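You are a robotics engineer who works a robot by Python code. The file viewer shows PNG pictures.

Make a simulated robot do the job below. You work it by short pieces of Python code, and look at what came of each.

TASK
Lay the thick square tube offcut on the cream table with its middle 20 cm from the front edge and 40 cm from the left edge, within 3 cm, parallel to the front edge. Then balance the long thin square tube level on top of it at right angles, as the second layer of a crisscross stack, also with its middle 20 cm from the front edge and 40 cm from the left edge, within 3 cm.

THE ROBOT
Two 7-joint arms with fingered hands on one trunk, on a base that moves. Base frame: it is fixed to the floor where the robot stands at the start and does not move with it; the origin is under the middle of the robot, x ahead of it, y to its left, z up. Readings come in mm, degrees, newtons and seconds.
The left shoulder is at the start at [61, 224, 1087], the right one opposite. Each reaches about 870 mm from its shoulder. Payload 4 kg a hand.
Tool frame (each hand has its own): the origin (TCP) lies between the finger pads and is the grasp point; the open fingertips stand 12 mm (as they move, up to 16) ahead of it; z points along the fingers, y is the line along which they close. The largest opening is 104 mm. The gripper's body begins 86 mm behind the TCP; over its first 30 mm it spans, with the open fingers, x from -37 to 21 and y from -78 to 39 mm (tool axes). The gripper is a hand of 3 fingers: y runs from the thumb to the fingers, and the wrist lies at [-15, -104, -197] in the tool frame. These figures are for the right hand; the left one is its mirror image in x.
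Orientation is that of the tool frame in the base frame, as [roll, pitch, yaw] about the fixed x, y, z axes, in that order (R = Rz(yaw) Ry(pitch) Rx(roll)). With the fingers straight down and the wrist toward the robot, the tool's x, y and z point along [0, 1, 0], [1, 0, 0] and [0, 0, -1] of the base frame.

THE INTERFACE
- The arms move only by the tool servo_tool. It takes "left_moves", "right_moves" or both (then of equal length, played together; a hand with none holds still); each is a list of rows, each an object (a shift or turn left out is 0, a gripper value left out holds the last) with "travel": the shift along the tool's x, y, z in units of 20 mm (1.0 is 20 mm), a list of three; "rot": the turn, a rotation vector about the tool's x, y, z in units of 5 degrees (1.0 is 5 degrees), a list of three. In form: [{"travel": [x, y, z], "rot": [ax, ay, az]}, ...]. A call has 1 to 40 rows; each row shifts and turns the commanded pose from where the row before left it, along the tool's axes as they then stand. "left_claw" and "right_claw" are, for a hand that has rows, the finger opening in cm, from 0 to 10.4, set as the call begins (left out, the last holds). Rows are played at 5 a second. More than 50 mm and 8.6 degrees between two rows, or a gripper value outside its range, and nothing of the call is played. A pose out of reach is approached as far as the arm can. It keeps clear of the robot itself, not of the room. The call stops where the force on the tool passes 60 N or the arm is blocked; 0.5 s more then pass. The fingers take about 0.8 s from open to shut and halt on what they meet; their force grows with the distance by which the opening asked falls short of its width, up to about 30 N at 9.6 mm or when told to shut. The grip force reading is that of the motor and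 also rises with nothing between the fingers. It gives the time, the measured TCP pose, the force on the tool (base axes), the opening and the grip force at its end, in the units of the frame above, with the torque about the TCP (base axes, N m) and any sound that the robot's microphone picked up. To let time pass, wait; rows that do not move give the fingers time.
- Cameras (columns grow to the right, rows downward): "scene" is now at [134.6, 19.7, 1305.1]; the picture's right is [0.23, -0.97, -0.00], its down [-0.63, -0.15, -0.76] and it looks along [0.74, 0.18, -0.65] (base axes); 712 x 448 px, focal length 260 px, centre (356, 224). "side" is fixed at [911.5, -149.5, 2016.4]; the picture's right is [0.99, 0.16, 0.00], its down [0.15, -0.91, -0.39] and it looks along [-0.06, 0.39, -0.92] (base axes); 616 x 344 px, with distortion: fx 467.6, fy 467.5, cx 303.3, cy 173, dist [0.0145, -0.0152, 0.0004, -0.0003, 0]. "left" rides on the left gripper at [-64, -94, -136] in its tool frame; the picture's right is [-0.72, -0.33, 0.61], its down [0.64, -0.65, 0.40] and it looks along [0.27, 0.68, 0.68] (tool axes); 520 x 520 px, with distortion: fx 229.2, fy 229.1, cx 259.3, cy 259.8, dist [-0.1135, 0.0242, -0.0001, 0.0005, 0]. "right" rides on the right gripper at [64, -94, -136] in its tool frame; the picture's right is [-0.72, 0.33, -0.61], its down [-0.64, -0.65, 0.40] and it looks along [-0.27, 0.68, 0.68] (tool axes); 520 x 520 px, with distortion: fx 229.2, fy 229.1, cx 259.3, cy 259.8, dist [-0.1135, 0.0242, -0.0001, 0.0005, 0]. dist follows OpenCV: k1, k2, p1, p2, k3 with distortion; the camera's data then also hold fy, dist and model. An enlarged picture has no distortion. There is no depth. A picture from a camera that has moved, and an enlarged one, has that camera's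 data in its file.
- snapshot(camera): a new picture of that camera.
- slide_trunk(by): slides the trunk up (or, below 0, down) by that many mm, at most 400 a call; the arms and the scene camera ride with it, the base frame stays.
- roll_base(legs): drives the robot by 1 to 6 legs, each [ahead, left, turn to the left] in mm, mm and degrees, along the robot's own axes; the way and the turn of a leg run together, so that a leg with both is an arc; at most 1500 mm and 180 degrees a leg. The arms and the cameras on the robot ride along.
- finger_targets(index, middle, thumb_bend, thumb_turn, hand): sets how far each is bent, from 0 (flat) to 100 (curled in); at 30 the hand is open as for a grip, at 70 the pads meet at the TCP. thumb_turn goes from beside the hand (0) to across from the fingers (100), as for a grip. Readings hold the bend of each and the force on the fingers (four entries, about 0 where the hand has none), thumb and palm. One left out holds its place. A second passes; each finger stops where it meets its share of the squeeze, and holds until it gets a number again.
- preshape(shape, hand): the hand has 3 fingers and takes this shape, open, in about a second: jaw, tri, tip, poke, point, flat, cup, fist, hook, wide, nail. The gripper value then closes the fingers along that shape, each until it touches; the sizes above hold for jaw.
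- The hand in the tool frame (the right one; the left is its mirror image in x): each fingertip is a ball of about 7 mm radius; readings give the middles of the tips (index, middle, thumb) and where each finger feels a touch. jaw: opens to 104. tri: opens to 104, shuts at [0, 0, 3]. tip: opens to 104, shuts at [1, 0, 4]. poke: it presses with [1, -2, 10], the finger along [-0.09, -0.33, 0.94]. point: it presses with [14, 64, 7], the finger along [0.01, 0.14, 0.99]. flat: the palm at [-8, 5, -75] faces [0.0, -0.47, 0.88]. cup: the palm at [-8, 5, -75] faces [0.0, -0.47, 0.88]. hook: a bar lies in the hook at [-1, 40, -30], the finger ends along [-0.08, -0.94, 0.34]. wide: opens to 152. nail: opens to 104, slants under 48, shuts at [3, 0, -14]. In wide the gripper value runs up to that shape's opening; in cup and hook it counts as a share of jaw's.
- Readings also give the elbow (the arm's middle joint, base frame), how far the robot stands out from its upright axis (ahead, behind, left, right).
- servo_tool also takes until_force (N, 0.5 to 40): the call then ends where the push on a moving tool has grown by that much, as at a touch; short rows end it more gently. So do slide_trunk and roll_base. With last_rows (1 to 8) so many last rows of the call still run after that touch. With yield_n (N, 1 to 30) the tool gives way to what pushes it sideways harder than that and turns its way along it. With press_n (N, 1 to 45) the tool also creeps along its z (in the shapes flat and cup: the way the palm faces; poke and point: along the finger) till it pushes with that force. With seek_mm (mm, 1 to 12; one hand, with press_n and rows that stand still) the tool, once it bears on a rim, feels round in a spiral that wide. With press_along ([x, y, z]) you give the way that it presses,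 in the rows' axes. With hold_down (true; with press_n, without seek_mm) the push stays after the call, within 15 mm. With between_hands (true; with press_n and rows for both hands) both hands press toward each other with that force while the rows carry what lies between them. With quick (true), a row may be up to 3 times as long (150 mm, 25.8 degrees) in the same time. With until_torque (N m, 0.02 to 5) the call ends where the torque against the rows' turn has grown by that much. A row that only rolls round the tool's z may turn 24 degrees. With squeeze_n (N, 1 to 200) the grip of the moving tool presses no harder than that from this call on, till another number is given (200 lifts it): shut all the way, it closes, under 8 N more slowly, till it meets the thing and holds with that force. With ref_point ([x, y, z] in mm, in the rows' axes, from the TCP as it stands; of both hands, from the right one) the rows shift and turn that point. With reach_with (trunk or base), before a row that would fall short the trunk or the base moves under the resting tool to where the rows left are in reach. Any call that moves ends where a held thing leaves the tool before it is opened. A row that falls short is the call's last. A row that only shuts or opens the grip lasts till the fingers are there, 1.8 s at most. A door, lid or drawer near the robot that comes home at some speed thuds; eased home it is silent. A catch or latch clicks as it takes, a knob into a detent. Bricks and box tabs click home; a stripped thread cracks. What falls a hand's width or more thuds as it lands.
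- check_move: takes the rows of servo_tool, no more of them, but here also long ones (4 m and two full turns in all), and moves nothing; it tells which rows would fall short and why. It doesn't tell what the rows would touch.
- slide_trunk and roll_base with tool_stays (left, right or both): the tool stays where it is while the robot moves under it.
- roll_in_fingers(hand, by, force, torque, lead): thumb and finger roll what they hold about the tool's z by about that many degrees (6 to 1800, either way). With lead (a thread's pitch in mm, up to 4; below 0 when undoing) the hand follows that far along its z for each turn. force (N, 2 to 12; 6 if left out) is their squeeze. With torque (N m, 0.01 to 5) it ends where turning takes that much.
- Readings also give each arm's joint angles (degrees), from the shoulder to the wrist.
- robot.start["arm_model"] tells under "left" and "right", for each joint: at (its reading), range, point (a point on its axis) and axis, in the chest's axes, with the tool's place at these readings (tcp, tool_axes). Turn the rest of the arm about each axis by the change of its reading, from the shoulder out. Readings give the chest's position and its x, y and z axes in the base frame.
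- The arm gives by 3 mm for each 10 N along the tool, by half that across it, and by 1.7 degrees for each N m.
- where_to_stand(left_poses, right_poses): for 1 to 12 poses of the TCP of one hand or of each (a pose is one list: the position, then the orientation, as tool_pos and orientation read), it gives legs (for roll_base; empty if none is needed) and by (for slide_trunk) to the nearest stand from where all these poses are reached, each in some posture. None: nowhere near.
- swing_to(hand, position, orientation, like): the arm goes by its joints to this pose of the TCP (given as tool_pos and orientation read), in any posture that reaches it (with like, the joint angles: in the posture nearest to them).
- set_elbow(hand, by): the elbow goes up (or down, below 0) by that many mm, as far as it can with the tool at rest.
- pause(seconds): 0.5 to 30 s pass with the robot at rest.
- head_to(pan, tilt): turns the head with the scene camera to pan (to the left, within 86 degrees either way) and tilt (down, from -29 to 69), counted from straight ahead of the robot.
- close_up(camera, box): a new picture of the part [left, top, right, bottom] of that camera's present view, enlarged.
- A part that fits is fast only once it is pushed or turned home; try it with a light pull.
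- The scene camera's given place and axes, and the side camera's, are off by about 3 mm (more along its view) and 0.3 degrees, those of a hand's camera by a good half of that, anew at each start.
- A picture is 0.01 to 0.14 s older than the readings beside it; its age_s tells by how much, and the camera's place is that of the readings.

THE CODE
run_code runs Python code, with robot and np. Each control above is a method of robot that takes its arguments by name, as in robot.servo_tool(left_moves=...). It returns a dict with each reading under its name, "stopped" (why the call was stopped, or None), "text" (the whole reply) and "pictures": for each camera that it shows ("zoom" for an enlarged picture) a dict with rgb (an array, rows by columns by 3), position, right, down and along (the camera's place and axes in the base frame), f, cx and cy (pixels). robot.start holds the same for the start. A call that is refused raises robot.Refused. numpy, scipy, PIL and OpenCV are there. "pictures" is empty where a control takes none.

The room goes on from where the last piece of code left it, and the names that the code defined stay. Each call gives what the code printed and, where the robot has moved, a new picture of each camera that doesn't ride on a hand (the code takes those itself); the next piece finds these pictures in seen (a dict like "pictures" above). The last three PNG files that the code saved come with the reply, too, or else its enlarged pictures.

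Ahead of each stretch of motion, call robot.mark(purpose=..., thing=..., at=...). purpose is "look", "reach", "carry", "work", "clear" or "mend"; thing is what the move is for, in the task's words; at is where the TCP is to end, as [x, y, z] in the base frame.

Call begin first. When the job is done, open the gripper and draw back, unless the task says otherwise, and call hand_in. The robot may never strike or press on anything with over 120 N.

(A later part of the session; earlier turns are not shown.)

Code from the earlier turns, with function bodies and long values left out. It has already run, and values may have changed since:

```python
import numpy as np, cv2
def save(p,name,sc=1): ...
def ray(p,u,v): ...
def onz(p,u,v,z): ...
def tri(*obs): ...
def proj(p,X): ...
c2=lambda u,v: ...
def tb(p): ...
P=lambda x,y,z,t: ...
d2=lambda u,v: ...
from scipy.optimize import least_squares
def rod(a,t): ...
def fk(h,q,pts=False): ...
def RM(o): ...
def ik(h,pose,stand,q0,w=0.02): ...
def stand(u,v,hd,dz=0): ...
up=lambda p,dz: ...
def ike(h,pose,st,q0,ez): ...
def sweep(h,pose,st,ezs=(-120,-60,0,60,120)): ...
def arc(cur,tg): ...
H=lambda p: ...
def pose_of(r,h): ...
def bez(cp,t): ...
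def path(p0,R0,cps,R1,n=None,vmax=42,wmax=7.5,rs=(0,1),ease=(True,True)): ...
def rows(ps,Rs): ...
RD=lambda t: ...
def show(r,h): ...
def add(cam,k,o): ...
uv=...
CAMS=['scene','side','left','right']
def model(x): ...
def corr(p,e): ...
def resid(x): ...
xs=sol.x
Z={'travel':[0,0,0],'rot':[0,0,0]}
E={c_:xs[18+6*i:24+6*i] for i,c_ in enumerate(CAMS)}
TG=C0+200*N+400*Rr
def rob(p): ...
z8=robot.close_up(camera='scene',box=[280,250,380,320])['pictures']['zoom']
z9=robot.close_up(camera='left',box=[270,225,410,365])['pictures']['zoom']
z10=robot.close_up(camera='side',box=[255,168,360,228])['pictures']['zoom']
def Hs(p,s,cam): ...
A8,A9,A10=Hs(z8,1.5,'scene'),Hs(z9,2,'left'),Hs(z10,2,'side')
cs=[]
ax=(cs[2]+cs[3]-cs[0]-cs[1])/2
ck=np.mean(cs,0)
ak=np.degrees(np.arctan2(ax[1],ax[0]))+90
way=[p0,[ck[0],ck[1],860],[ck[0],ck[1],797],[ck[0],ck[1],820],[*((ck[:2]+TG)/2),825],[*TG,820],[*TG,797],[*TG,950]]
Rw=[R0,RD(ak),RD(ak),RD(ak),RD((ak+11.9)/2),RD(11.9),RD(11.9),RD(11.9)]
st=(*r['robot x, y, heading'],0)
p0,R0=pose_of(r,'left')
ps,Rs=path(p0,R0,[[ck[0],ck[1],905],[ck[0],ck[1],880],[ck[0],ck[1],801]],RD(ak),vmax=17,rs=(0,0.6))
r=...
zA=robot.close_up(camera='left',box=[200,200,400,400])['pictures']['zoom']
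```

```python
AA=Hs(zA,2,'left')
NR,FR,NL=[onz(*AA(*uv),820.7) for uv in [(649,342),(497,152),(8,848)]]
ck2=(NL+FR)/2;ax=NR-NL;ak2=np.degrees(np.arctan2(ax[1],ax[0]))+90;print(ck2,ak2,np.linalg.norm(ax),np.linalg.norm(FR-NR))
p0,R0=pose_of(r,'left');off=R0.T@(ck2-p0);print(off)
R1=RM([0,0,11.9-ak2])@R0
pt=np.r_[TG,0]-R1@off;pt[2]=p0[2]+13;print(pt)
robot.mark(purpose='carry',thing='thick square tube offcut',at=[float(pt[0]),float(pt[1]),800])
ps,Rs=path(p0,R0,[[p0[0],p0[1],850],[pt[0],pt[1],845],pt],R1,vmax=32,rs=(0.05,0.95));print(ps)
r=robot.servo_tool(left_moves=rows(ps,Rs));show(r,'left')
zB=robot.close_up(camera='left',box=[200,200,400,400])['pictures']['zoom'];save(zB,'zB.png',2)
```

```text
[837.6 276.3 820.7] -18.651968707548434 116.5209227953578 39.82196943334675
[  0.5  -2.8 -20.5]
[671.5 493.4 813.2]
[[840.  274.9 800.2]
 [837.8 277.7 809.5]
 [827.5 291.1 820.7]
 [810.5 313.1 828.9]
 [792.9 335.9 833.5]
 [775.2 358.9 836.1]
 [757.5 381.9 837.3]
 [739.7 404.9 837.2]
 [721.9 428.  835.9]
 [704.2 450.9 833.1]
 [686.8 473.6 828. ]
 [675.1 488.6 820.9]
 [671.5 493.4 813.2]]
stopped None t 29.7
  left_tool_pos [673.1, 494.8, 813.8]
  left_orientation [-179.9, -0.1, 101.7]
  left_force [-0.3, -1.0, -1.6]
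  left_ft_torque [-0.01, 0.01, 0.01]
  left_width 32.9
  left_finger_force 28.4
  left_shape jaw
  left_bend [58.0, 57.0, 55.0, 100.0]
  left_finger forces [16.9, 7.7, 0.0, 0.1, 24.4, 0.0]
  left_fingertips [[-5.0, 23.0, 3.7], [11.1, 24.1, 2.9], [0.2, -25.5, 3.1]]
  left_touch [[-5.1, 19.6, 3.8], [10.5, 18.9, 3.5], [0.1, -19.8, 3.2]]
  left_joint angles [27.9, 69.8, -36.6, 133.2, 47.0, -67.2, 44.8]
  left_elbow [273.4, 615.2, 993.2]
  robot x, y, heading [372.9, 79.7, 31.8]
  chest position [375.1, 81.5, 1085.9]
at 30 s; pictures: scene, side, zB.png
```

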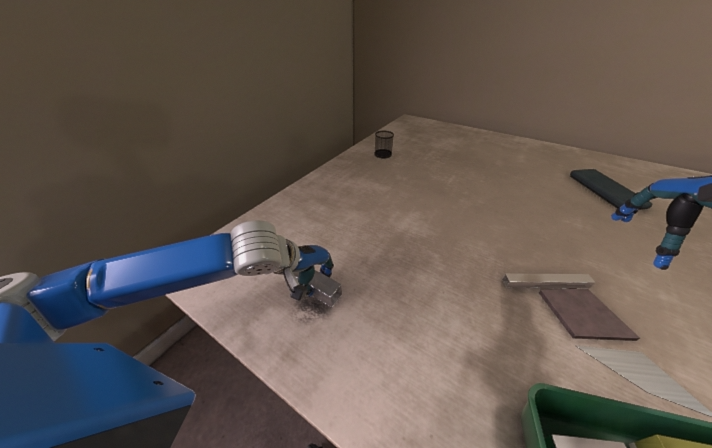

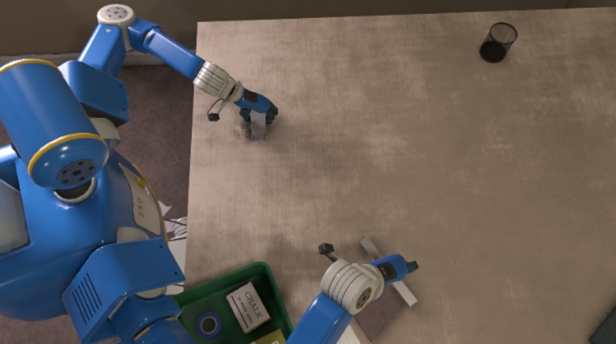

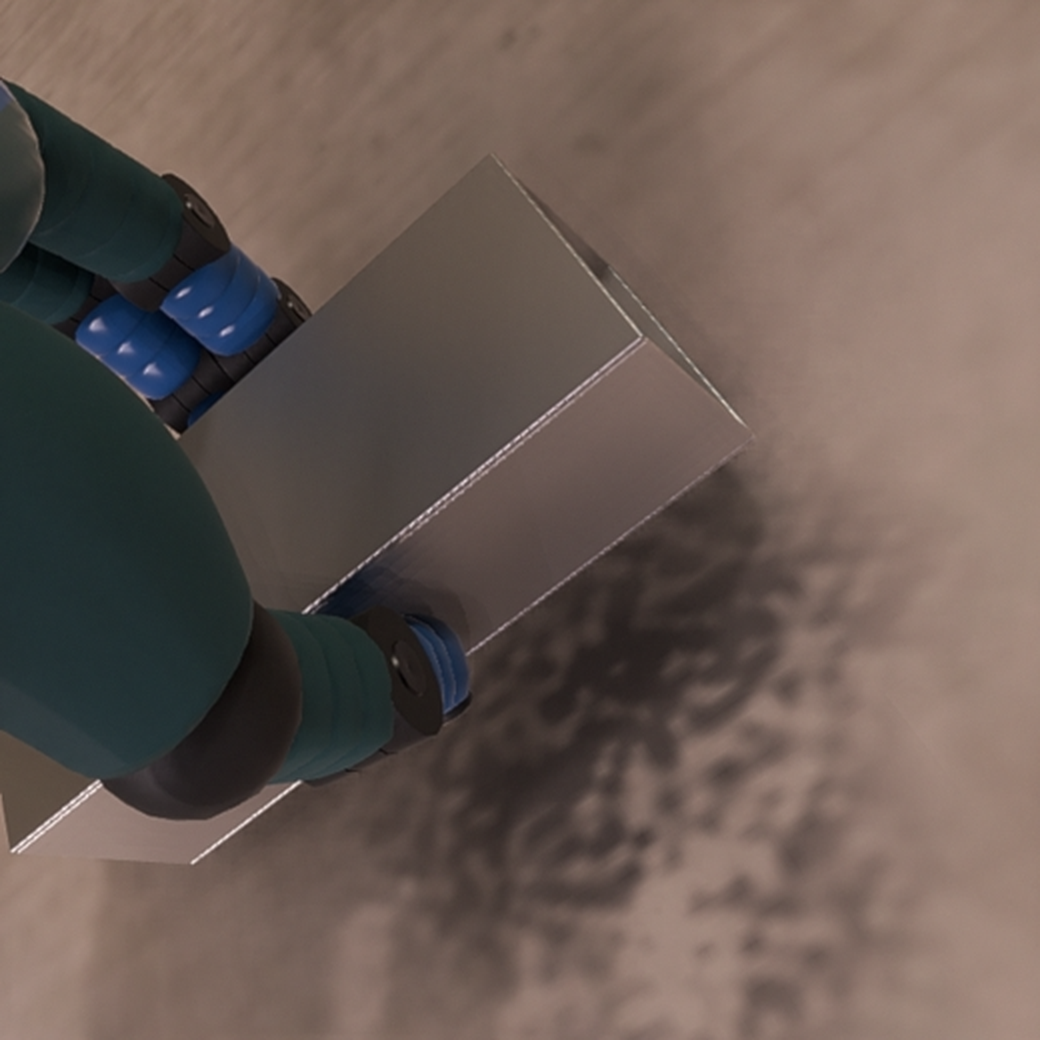

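```python
dn=lambda mm:{'travel':[0,0,mm/20],'rot':[0,0,0]}
r=robot.servo_tool(left_moves=[dn(4),dn(4),dn(3),dn(2),dn(2),dn(2),dn(2)],until_force=3.5);show(r,'left')
```

```text
stopped stopped in row 7 (left hand): the force on the tool changed by as much as was asked; the commanded pose now lies on the row's line, as far along as the tool got t 31.5
  left_tool_pos [671.7, 496.1, 800.5]
  left_orientation [-179.9, -0.1, 101.7]
  left_force [0.1, -0.4, -1.3]
  left_ft_torque [-0.03, 0.0, 0.01]
  left_width 32.9
  left_finger_force 27.4
  left_shape jaw
  left_bend [58.0, 57.0, 55.0, 100.0]
  left_finger forces [17.0, 8.1, 0.1, 0.1, 24.9, 0.1]
  left_fingertips [[-5.1, 24.1, 4.1], [11.1, 24.1, 2.9], [0.2, -25.5, 3.1]]
  left_touch [[-5.1, 19.8, 4.3], [11.1, 20.5, 2.6], [-0.5, -19.5, 2.1]]
  left_joint angles [26.6, 69.2, -37.5, 132.6, 45.1, -66.0, 44.7]
  left_elbow [271.4, 613.3, 990.6]
  robot x, y, heading [372.9, 79.7, 31.8]
  chest position [374.9, 81.4, 1085.8]
at 31 s; pictures: scene, side
```

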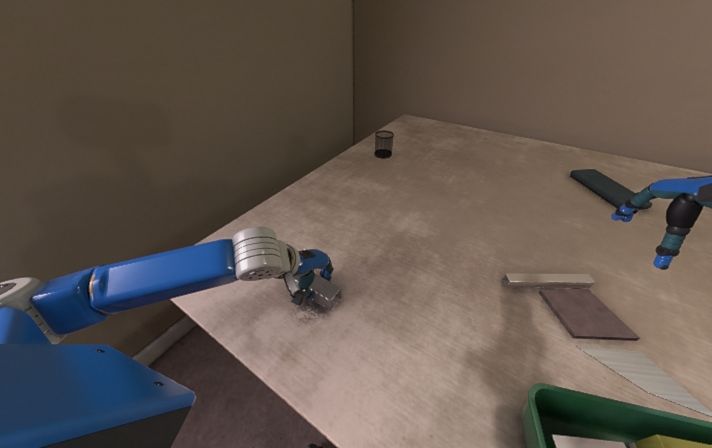

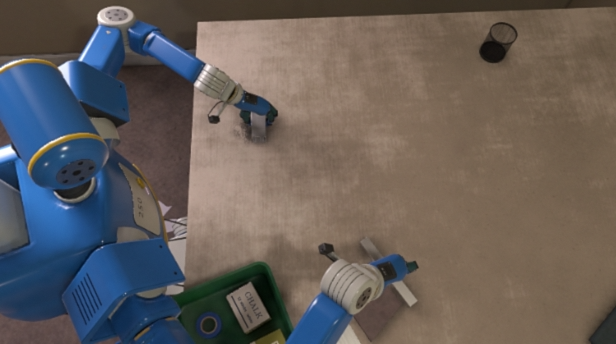

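```python
p0,R0=pose_of(r,'left')
pe=[575,700,975]
ps,Rs=path(p0,R0,[[p0[0],p0[1],930],[650,560,965],pe],RD(32),vmax=40,rs=(0.25,1));rw=rows(ps,Rs);print(ps)
ckm=robot.check_move(left_moves=rw)['text'];print(ckm)
if 'every row is in reach' in ckm:
    robot.mark(purpose='clear',thing='thick square tube offcut',at=pe)
    r=robot.servo_tool(left_moves=[Z,Z,Z]+rw,left_claw=7.5);show(r,'left');show(r,'right')
    zC=robot.close_up(camera='side',box=[190,80,330,160])['pictures']['zoom'];save(zC,'zC.png',2)
    zD=robot.close_up(camera='scene',box=[265,260,365,325])['pictures']['zoom'];save(zD,'zD.png',1.5)
    Rp=robot.snapshot(camera='right')['pictures']['right'];save(Rp,'r.png',1.5)
```

```text
[[671.7 496.1 800.5]
 [671.6 496.3 813.1]
 [670.9 498.2 838.3]
 [668.2 505.6 873.4]
 [662.2 520.6 905.5]
 [652.3 543.7 931.1]
 [639.3 572.3 948.8]
 [624.6 603.2 960.1]
 [608.9 634.8 967.3]
 [592.6 666.6 971.9]
 [580.9 688.9 974.1]
 [575.  700.  975. ]]
every row is in reach
left fingertips at the last pose, as now bent (base frame): [[598.0, 707.0, 970.0], [589.0, 721.0, 971.0], [554.0, 685.0, 971.0]]
stopped None t 35.7
  left_tool_pos [575.4, 699.1, 974.6]
  left_orientation [179.8, 0.1, 121.9]
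  left_force [1.0, -0.1, -0.2]
  left_ft_torque [0.05, 0.02, -0.01]
  left_width 73.7
  left_finger_force 0.0
  left_shape jaw
  left_bend [41.0, 42.0, 42.0, 99.0]
  left_finger forces [0.0, 0.1, 0.1, 0.0, 0.0, 0.0]
  left_fingertips [[-6.1, 44.3, 3.8], [10.9, 44.1, 2.3], [-0.6, -46.1, 2.9]]
  left_joint angles [13.0, 121.3, -18.6, 116.4, 100.1, -38.7, 27.5]
  left_elbow [182.3, 555.2, 1249.2]
  robot x, y, heading [372.9, 79.7, 31.8]
  chest position [374.0, 81.9, 1085.9]
stopped None t 35.7
  right_tool_pos [1044.7, 59.0, 1009.0]
  right_orientation [-179.8, 0.0, 122.0]
  right_force [-1.1, 0.6, 0.0]
  right_ft_torque [-0.01, 0.04, 0.01]
  right_width 103.9
  right_finger_force 0.1
  right_shape jaw
  right_bend [30.0, 30.0, 30.0, 97.0]
  right_finger forces [0.0, 0.0, 0.0, 0.1, 0.0, 0.0]
  right_fingertips [[6.6, 58.0, 2.8], [-10.6, 59.2, 4.4], [0.2, -59.0, 2.1]]
  right_joint angles [41.8, 89.2, -22.6, 109.2, -100.6, 73.5, -146.9]
  right_elbow [803.8, -274.5, 1120.9]
  robot x, y, heading [372.9, 79.7, 31.8]
  chest position [374.0, 81.9, 1085.9]
at 36 s; pictures: scene, side, zC.png, zD.png, r.png
```

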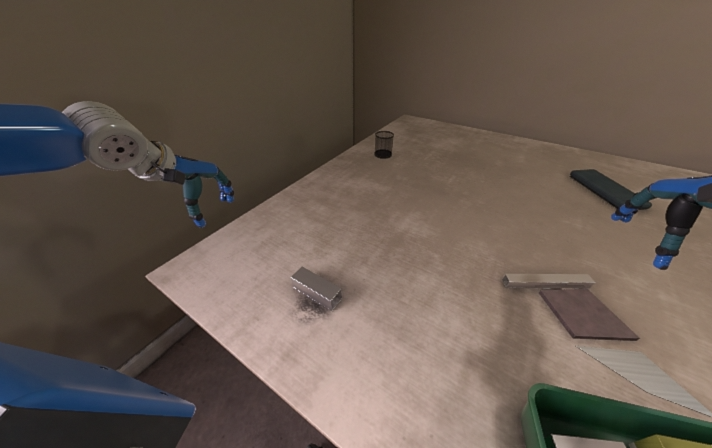

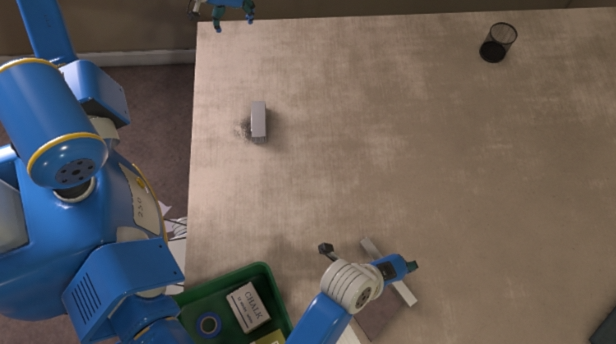

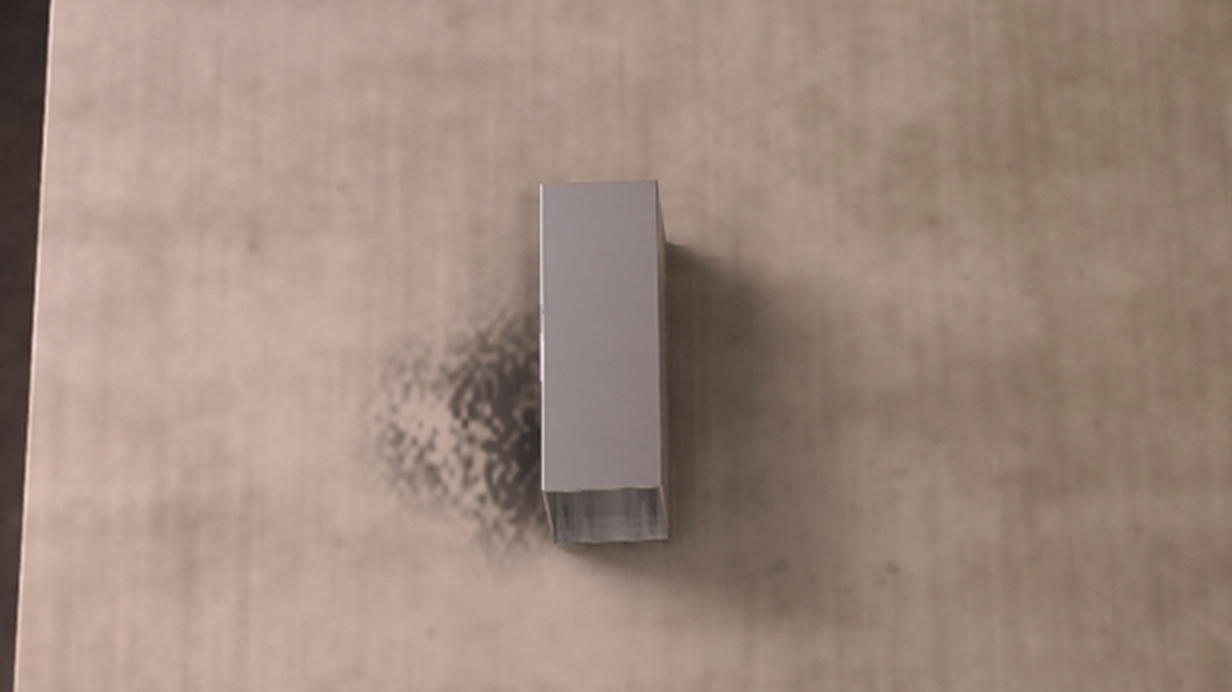

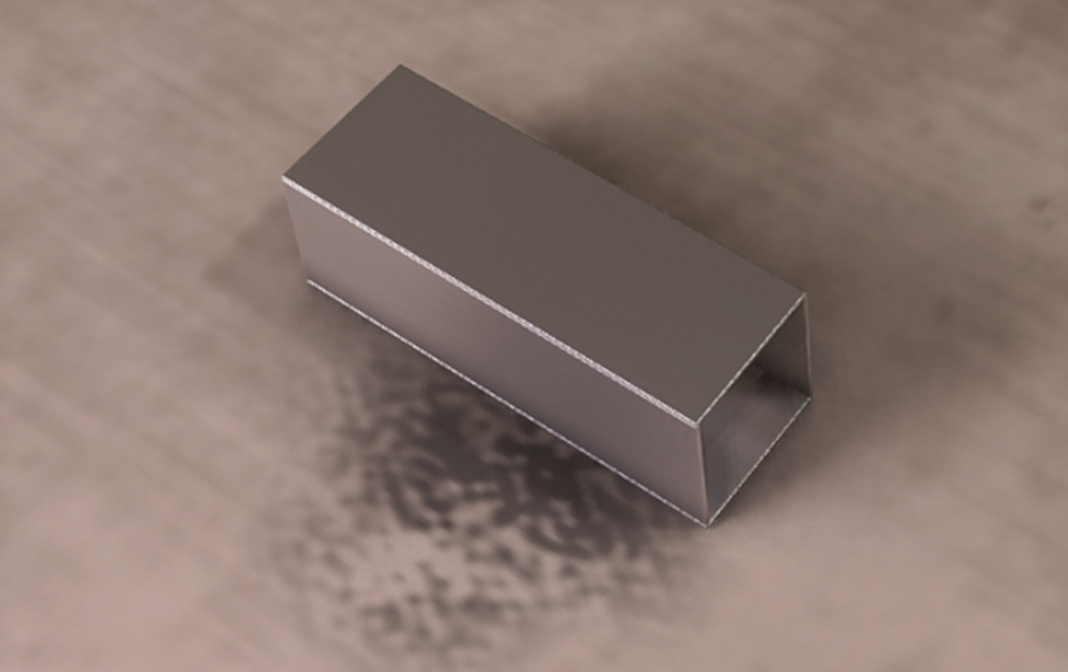

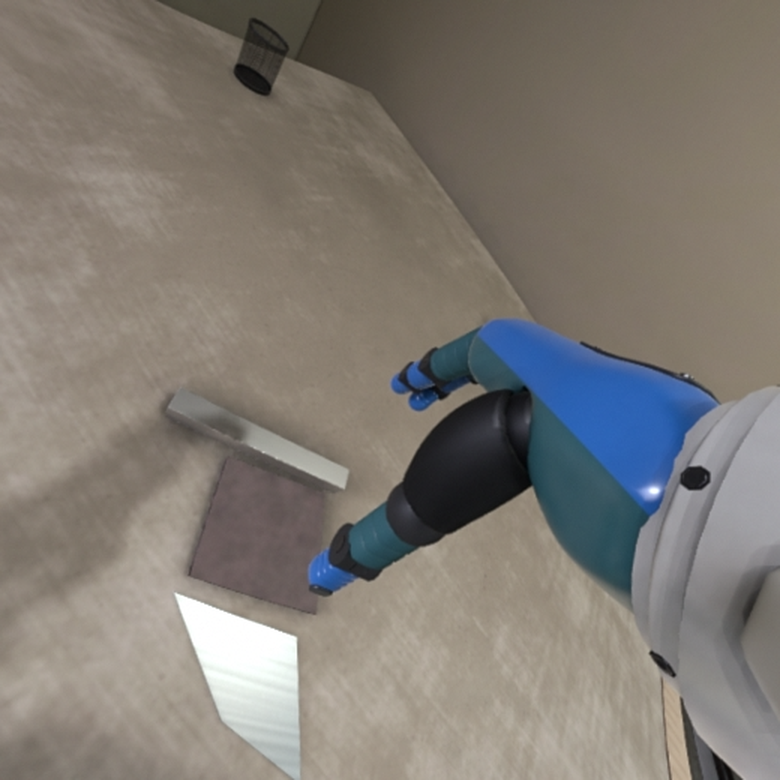

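```python
AC,AD=Hs(zC,2,'side'),Hs(zD,1.5,'scene')
cs=[]
for ob in [(AD(282,177),AC(540,184)),(AD(401,64),AC(657,180)),(AD(697,424),AC(542,491)),(AD(806,293),AC(663,486))]:
    x,res=tri(*ob);cs.append(x);print(x,res)
ax=(cs[2]+cs[3]-cs[0]-cs[1])/2;cK=np.mean(cs,0);aK=np.degrees(np.arctan2(ax[1],ax[0]))+90;print(cK,tb(cK),aK)
zE=robot.close_up(camera='right',box=[100,240,250,390])['pictures']['zoom'];save(zE,'zE.png',2)
zF=robot.close_up(camera='scene',box=[495,255,645,350])['pictures']['zoom'];save(zF,'zF.png',2)
p0,R0=pose_of(r,'right')
cT=np.array([1087.3,120.1]);aT=44.7
s1=path(p0,R0,[[*cT,930],[*cT,850]],RD(aT),vmax=32,rs=(0,.9))
s2=path(s1[0][-1],RD(aT),[[*cT,803]],RD(aT),vmax=30)
s3_=path(s2[0][-1],RD(aT),[[*cT,900],[*cK[:2],910],[*cK[:2],855]],RD(aK+90),vmax=42,rs=(0.08,.95))
s4=path(s3_[0][-1],RD(aK+90),[[*cK[:2],842]],RD(aK+90))
allr=rows(*s1)+rows(*s2)+rows(*s3_)+rows(*s4);print(len(allr))
print(robot.check_move(right_moves=allr)['text'])
```

```text
[637.9 548.8 823.7] [0.2, 0.2]
[676.8 557.5 823.1] [0.0, 0.0]
[662.8 433.7 823.9] [0.1, 0.1]
[701.6 443.  822.2] [0.1, 0.1]
[669.8 495.7 823.2] [397.9 201.5] 12.196355179958616
29
every row is in reach
right fingertips at the last pose, as now bent (base frame): [[651.0, 553.0, 840.0], [667.0, 557.0, 839.0], [681.0, 440.0, 841.0]]
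at 36 s; pictures: scene, side, zE.png, zF.png
```

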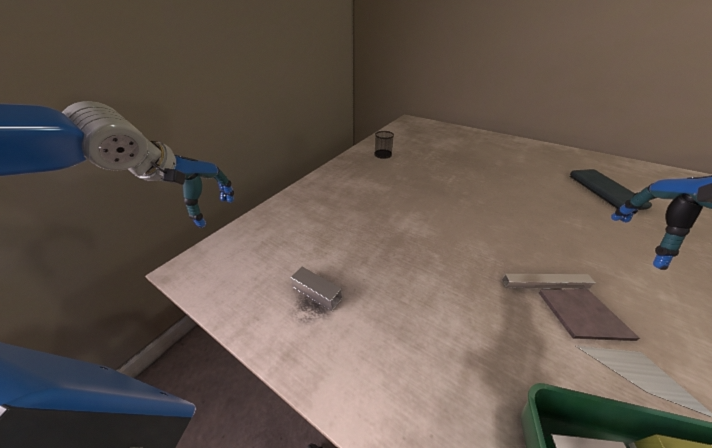

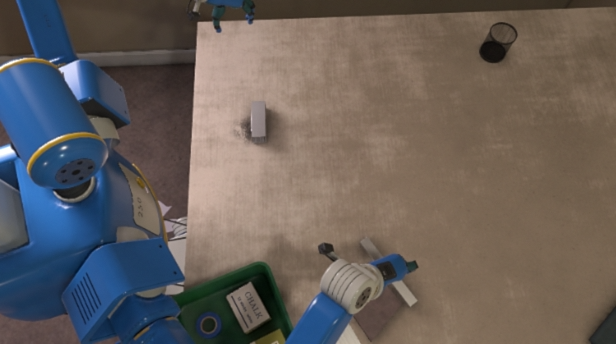

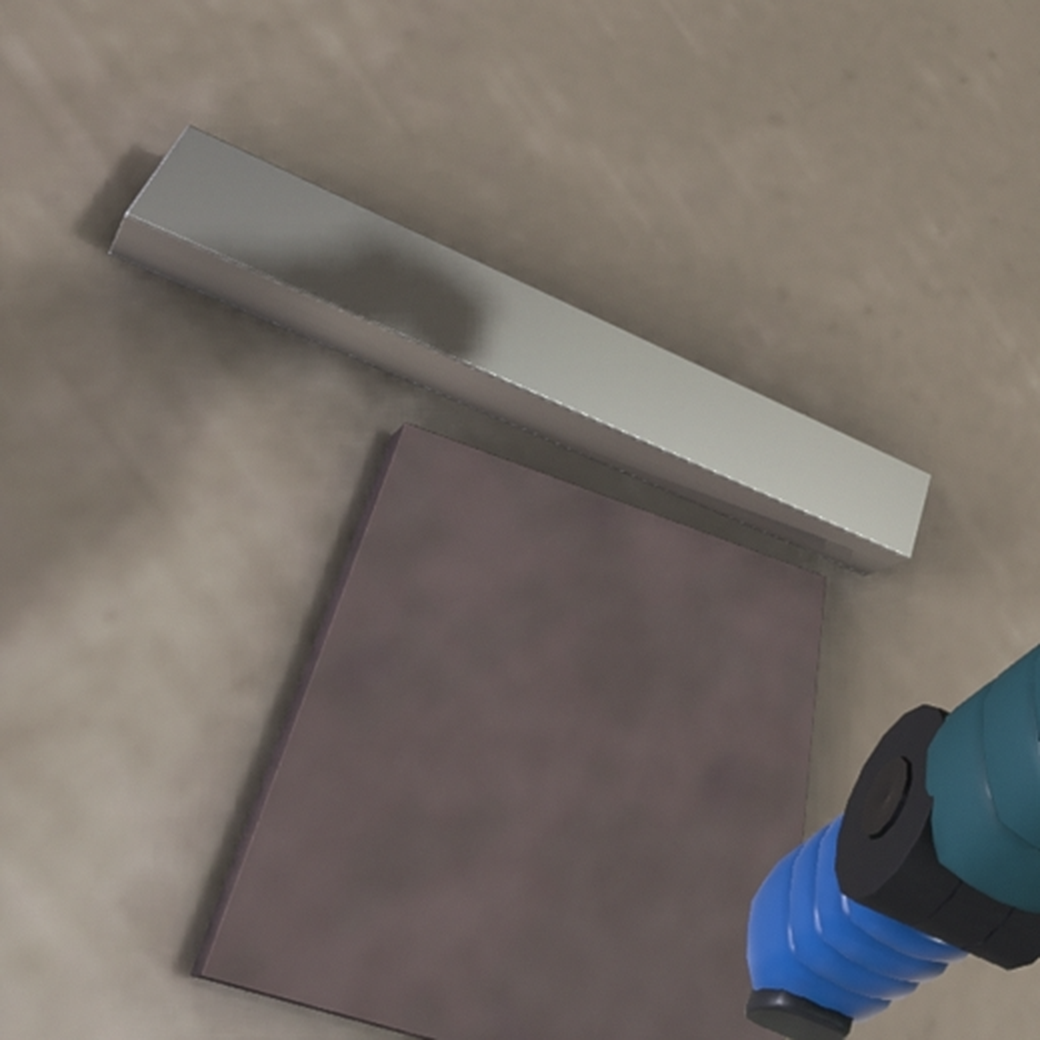

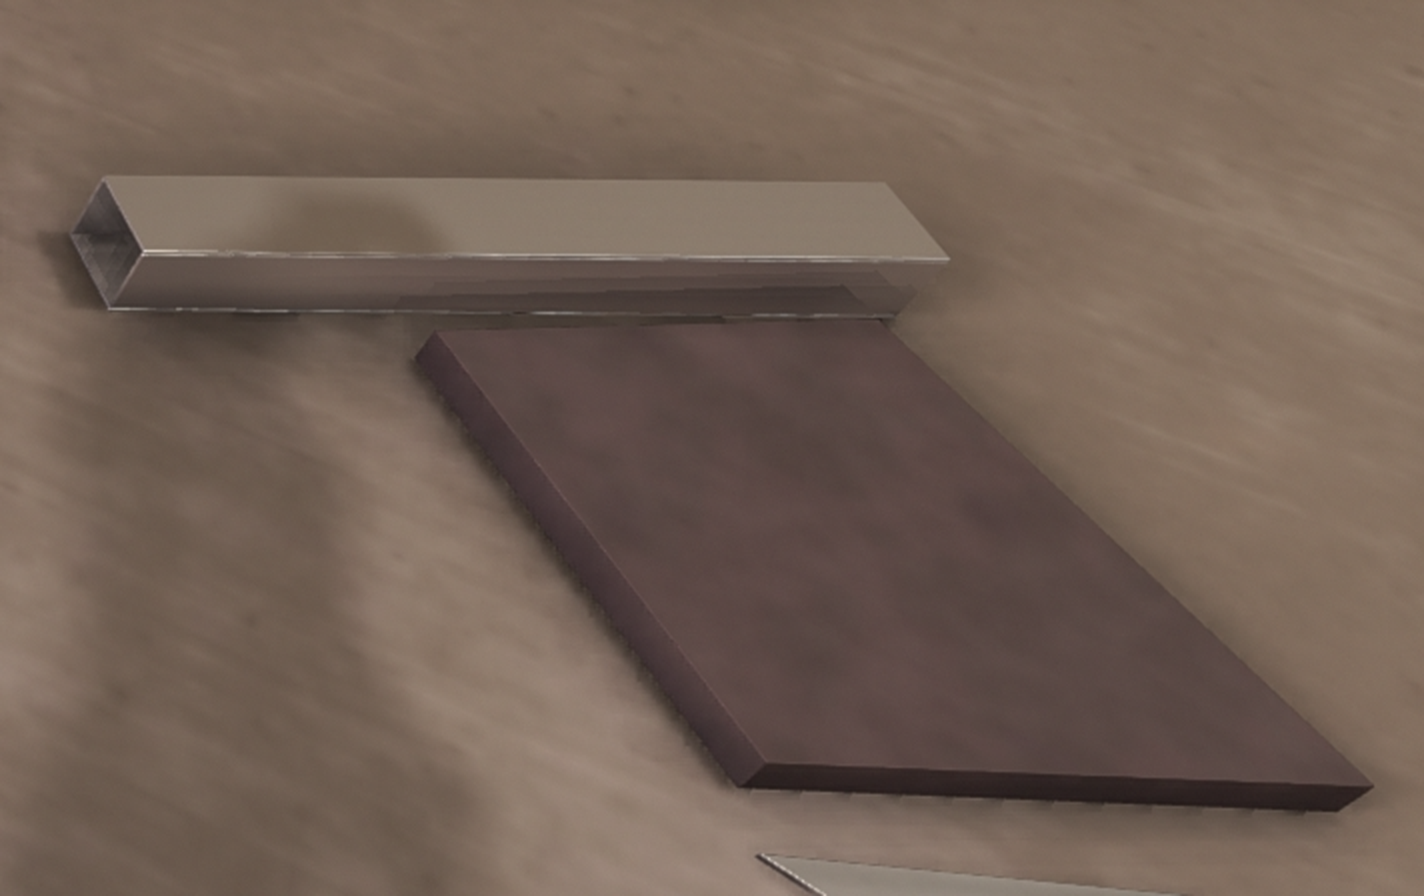

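```python
robot.mark(purpose='reach',thing='long thin square tube',at=[float(cT[0]),float(cT[1]),803])
s1=path(p0,R0,[[*cT,930],[*cT,835]],RD(aT),vmax=32,rs=(0,.9))
r=robot.servo_tool(right_moves=rows(*s1),right_claw=5.0);show(r,'right')
Rp=robot.snapshot(camera='right')['pictures']['right'];save(Rp,'r.png',2)
uv=proj(r['pictures']['scene'],[[*cT,810]])[0];print(uv)
zG=robot.close_up(camera='scene',box=[int(uv[0]-60),int(uv[1]-40),int(uv[0]+60),int(uv[1]+40)])['pictures']['zoom'];save(zG,'zG.png',2)
zH=robot.close_up(camera='right',box=[130,230,330,430])['pictures']['zoom'];save(zH,'zH.png',2)
```

```text
stopped None t 38.5
  right_tool_pos [1087.4, 120.2, 834.8]
  right_orientation [179.9, -0.1, 134.5]
  right_force [-0.2, -1.0, -0.7]
  right_ft_torque [0.03, 0.01, 0.01]
  right_width 49.4
  right_finger_force 0.1
  right_shape jaw
  right_bend [51.0, 51.0, 51.0, 100.0]
  right_finger forces [0.1, 0.1, 0.0, 0.0, 0.1, 0.0]
  right_fingertips [[5.7, 32.1, 4.2], [-11.3, 32.3, 4.6], [-0.1, -33.1, 3.2]]
  right_joint angles [38.2, 70.3, -35.3, 95.3, -112.5, 57.2, -162.6]
  right_elbow [831.0, -222.8, 1023.4]
  robot x, y, heading [372.9, 79.7, 31.8]
  chest position [374.1, 82.1, 1085.9]
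Traceback (most recent call last):
  File "code28", line 5, in <module>
    uv=proj(r['pictures']['scene'],[[*cT,810]])[0];print(uv)
            ~~~~~~~~~~~~~^^^^^^^^^
KeyError: 'scene'
at 38 s; pictures: scene, side, r.png
```

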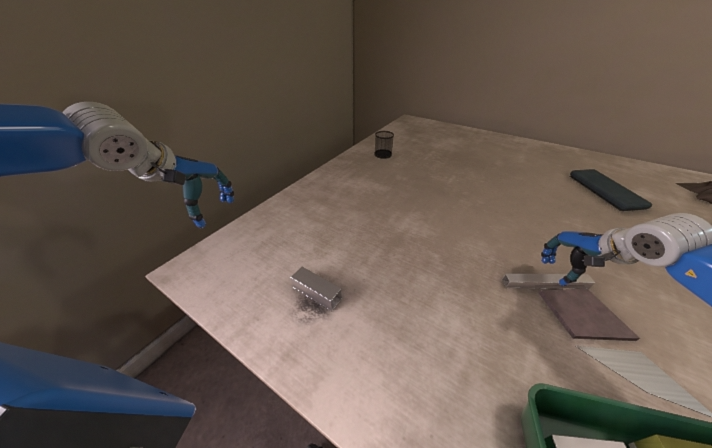

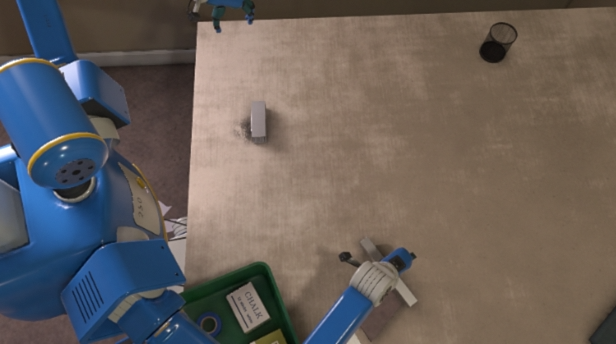

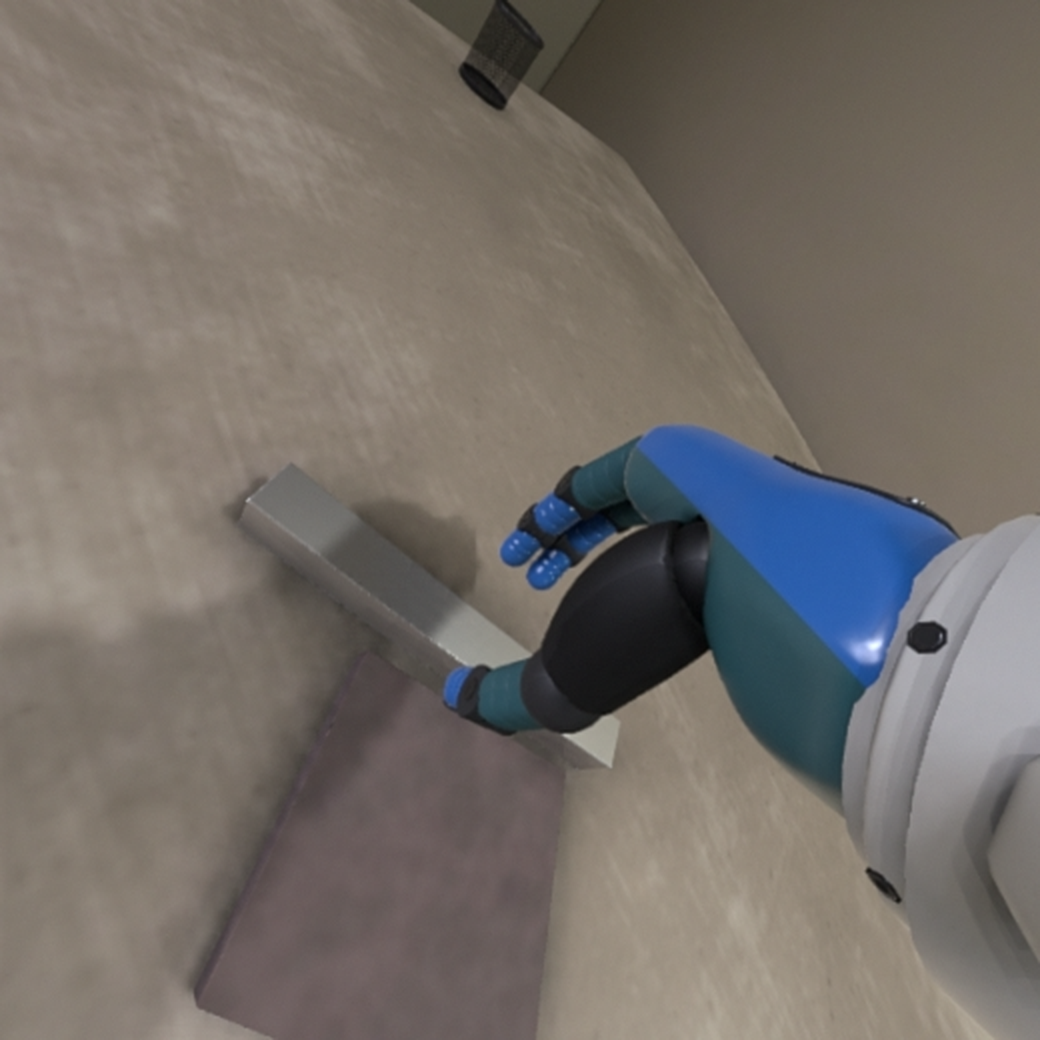

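```python
zG=robot.close_up(camera='scene',box=[495,235,615,310])['pictures']['zoom'];save(zG,'zG.png',2)
zH=robot.close_up(camera='right',box=[110,205,320,415])['pictures']['zoom'];save(zH,'zH.png',2)
Lp=robot.snapshot(camera='left')['pictures']['left'];print(proj(Lp,[[*cT,810],[*cK]]))
```

```text
[[ 7902.8 -5593.2]
 [  530.4   230. ]]
at 38 s; pictures: zG.png, zH.png
```

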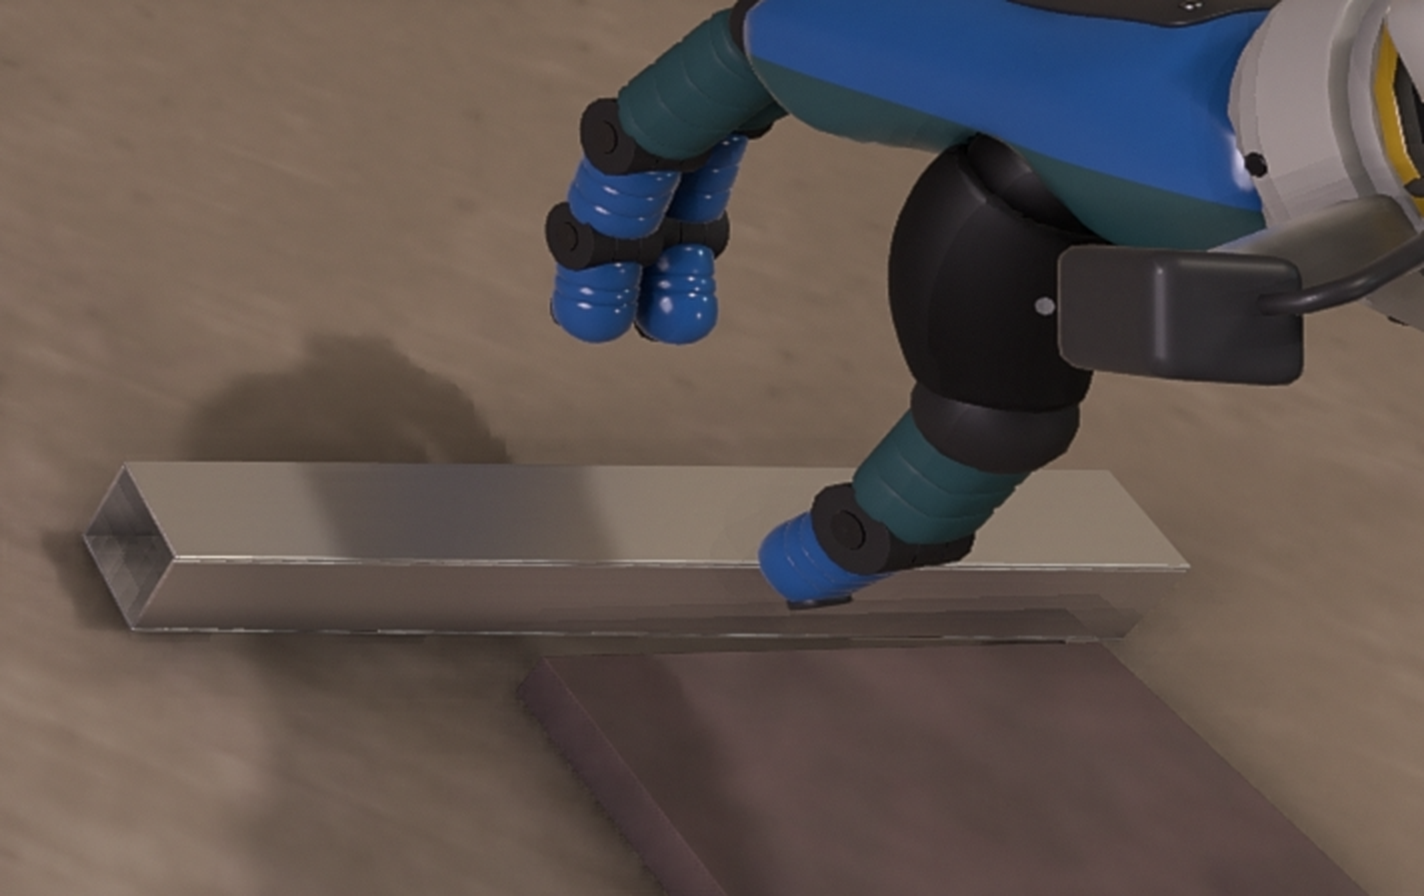

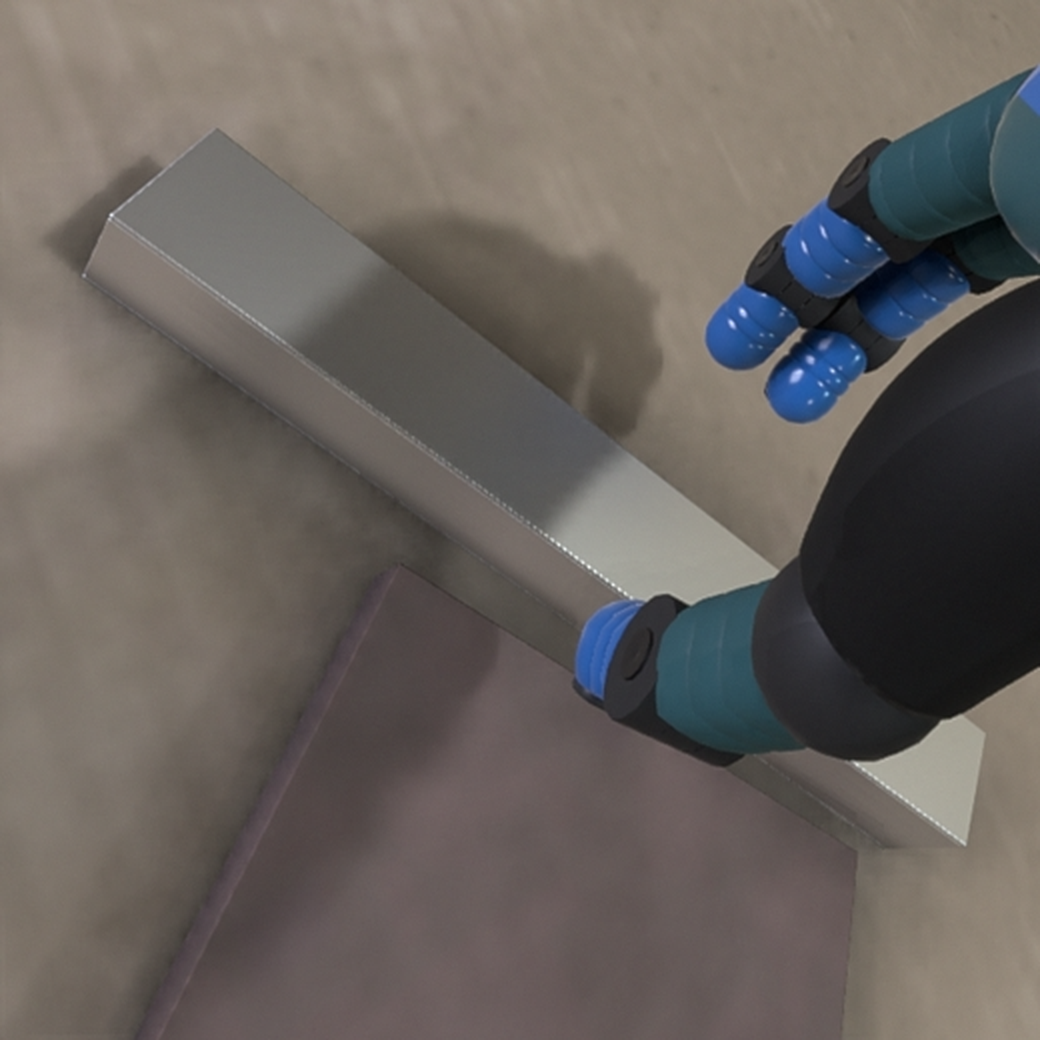

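```python
e_,f2,g2,h2=H(zE),H(zF),H(zG),H(zH)
for k,uv in [('thin NL',(127,213)),('thin FL',(189,125)),('thin NR',(911,557)),('thin FR',(931,475)),('thin bNL',(109,253)),('plate a',(405,423)),('plate b',(827,577))]: add('right',k,e_(*uv))
for k,uv in [('thin NL',(111,215)),('thin FL',(218,128)),('thin NR',(966,846)),('thin FR',(986,734)),('thin bNL',(83,275)),('plate a',(400,564)),('plate b',(858,851))]: add('right',k,h2(*uv))
for k,uv in [('thin NL',(176,557)),('thin FL',(125,462)),('thin NR',(1190,567)),('thin FR',(1109,470)),('thin bNL',(133,630)),('thin bFL',(83,537)),('plate a',(545,657)),('plate ab',(519,692)),('plate b',(1102,643))]: add('scene',k,g2(*uv))
sol=least_squares(resid,xs,loss='soft_l1');xs2=sol.x
sd=np.sqrt(np.diag(np.linalg.inv(sol.jac.T@sol.jac)))
print(xs2[:18]);print(sd[:18]);print(np.round(xs2[18:].reshape(4,6),2).tolist());print(np.sqrt(np.mean(sol.fun**2)))
E2={c_:xs2[18+6*i:24+6*i] for i,c_ in enumerate(CAMS)}
p0,R0=pose_of(r,'right')
gq,hq=H(corr(zG,E2['scene'])),H(corr(zH,E2['right']))
for nm,u1,u2,i in [('index',(594,305),(738,337),0),('middle',(680,307),(801,388),1)]:
    x,res=tri(gq(*u1),hq(*u2));print(nm,x,res,p0+R0@np.array(r['right_fingertips'][i]))
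for k,u1,u2 in [('NL',(176,557),(111,215)),('NR',(1190,567),(966,846)),('pa',(545,657),(400,564))]: print(k,tri(gq(*u1),hq(*u2)))
print('thumb',proj(gq(0,0)[0],p0+R0@np.array(r['right_fingertips'][2]))*2, 'mm/px',np.linalg.norm(p0-zG['position'])/zG['f']/2)
```

```text
[ 780.9 1219.5  136.6   38.7  118.1   39.1 1087.3  120.6   44.7  202.8
   24.2 1048.1  123.2 1132.    45.4   11.   390.3  845.1]
[1.4 0.6 0.5 0.2 0.4 0.3 0.5 0.5 0.1 0.4 0.2 0.6 0.5 0.7 0.6 0.5 1.1 1.8]
[[-0.7, -0.07, -3.84, 0.16, 0.01, -0.07], [-0.06, 0.93, -1.9, -0.21, -0.07, 0.02], [1.09, -0.07, -0.2, -0.06, 0.16, 0.13], [-1.31, -1.57, -6.99, 0.21, -0.01, -0.01]]
0.48808936453224844
index [1105.5  147.5  831.5] [0.8, 0.8] [1106.3  146.8  830.7]
middle [1115.7  135.2  833.2] [0.4, 0.4] [1118.4  134.8  830.2]
NL (array([1007.6,  184.3,  805. ]), [0.1, 0.1])
NR (array([1148.1,   40.6,  806.5]), [0.2, 0.2])
pa (array([1047.8,  123.2,  792.8]), [0.1, 0.1])
thumb [[816.9 566.8]] mm/px 0.25029125961217136
at 38 s; pictures: none, as the robot has not moved
```

```python
r=robot.servo_tool(right_moves=[dn(5)]*5+[dn(3),dn(2),dn(1.5),dn(1.5)],until_force=2.5);show(r,'right')
zI=robot.close_up(camera='scene',box=[515,255,595,305])['pictures']['zoom'];save(zI,'zI.png',2)
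```

```text
stopped None t 40.6
  right_tool_pos [1086.6, 120.9, 804.0]
  right_orientation [179.9, -0.1, 134.5]
  right_force [-0.2, -0.7, 0.5]
  right_ft_torque [-0.02, 0.04, -0.01]
  right_width 49.4
  right_finger_force 0.1
  right_shape jaw
  right_bend [51.0, 51.0, 51.0, 100.0]
  right_finger forces [0.0, 0.0, 0.0, 0.0, 0.7, 0.1]
  right_fingertips [[5.7, 32.1, 4.2], [-11.3, 32.3, 4.6], [-0.1, -33.1, 3.2]]
  right_touch [None, None, [4.5, -36.9, 11.9]]
  right_joint angles [36.2, 68.7, -36.8, 94.4, -114.9, 54.1, -162.4]
  right_elbow [828.8, -222.0, 1014.0]
  robot x, y, heading [372.9, 79.7, 31.8]
  chest position [374.0, 82.2, 1085.9]
at 41 s; pictures: scene, side, zI.png
```

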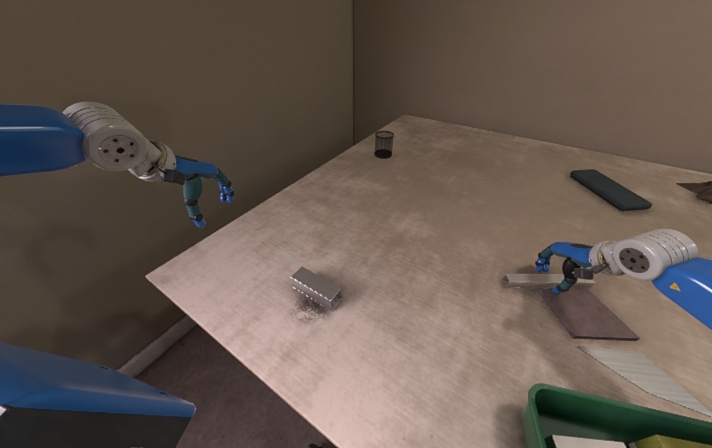

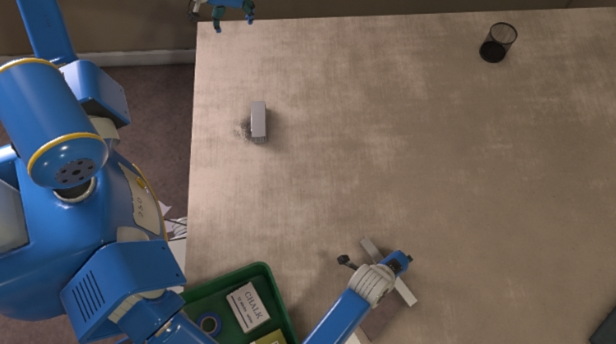

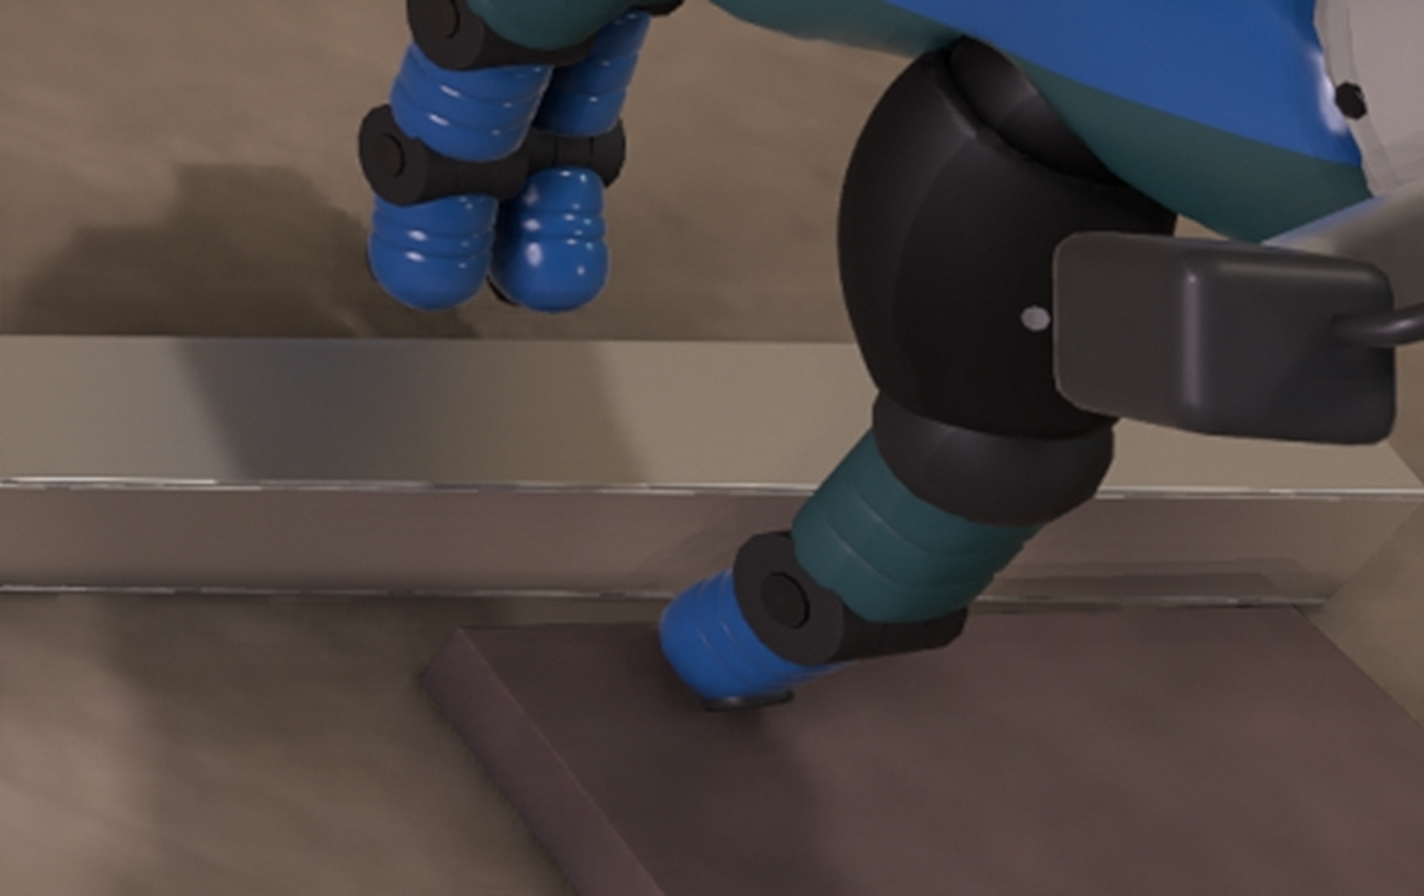

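```python
mv=lambda x,y,z:{'travel':[x/20,y/20,z/20],'rot':[0,0,0]}
r=robot.servo_tool(right_moves=[mv(0,3,-1),mv(0,5,0),mv(0,4,1),mv(0,1,3),mv(0,0,2.5)],right_claw=3.4,until_force=4);show(r,'right')
zI=robot.close_up(camera='scene',box=[495,245,615,320])['pictures']['zoom'];save(zI,'zI.png',2)
zJ=robot.close_up(camera='right',box=[90,185,330,425])['pictures']['zoom'];save(zJ,'zJ.png',2)
```

```text
stopped None t 42.1
  right_tool_pos [1095.7, 130.2, 798.6]
  right_orientation [179.9, -0.1, 134.5]
  right_force [-0.4, -0.5, 0.1]
  right_ft_torque [0.01, -0.01, -0.01]
  right_width 34.8
  right_finger_force 0.0
  right_shape jaw
  right_bend [57.0, 56.0, 57.0, 100.0]
  right_finger forces [0.0, 0.0, 0.0, 0.0, 0.0, 0.1]
  right_fingertips [[5.9, 24.9, 4.0], [-10.8, 25.7, 3.9], [-0.8, -26.1, 2.6]]
  right_joint angles [37.9, 66.4, -37.8, 91.2, -115.3, 54.0, -163.6]
  right_elbow [833.9, -211.7, 1003.4]
  robot x, y, heading [372.9, 79.7, 31.8]
  chest position [374.2, 82.2, 1085.9]
at 42 s; pictures: scene, side, zI.png, zJ.png
```

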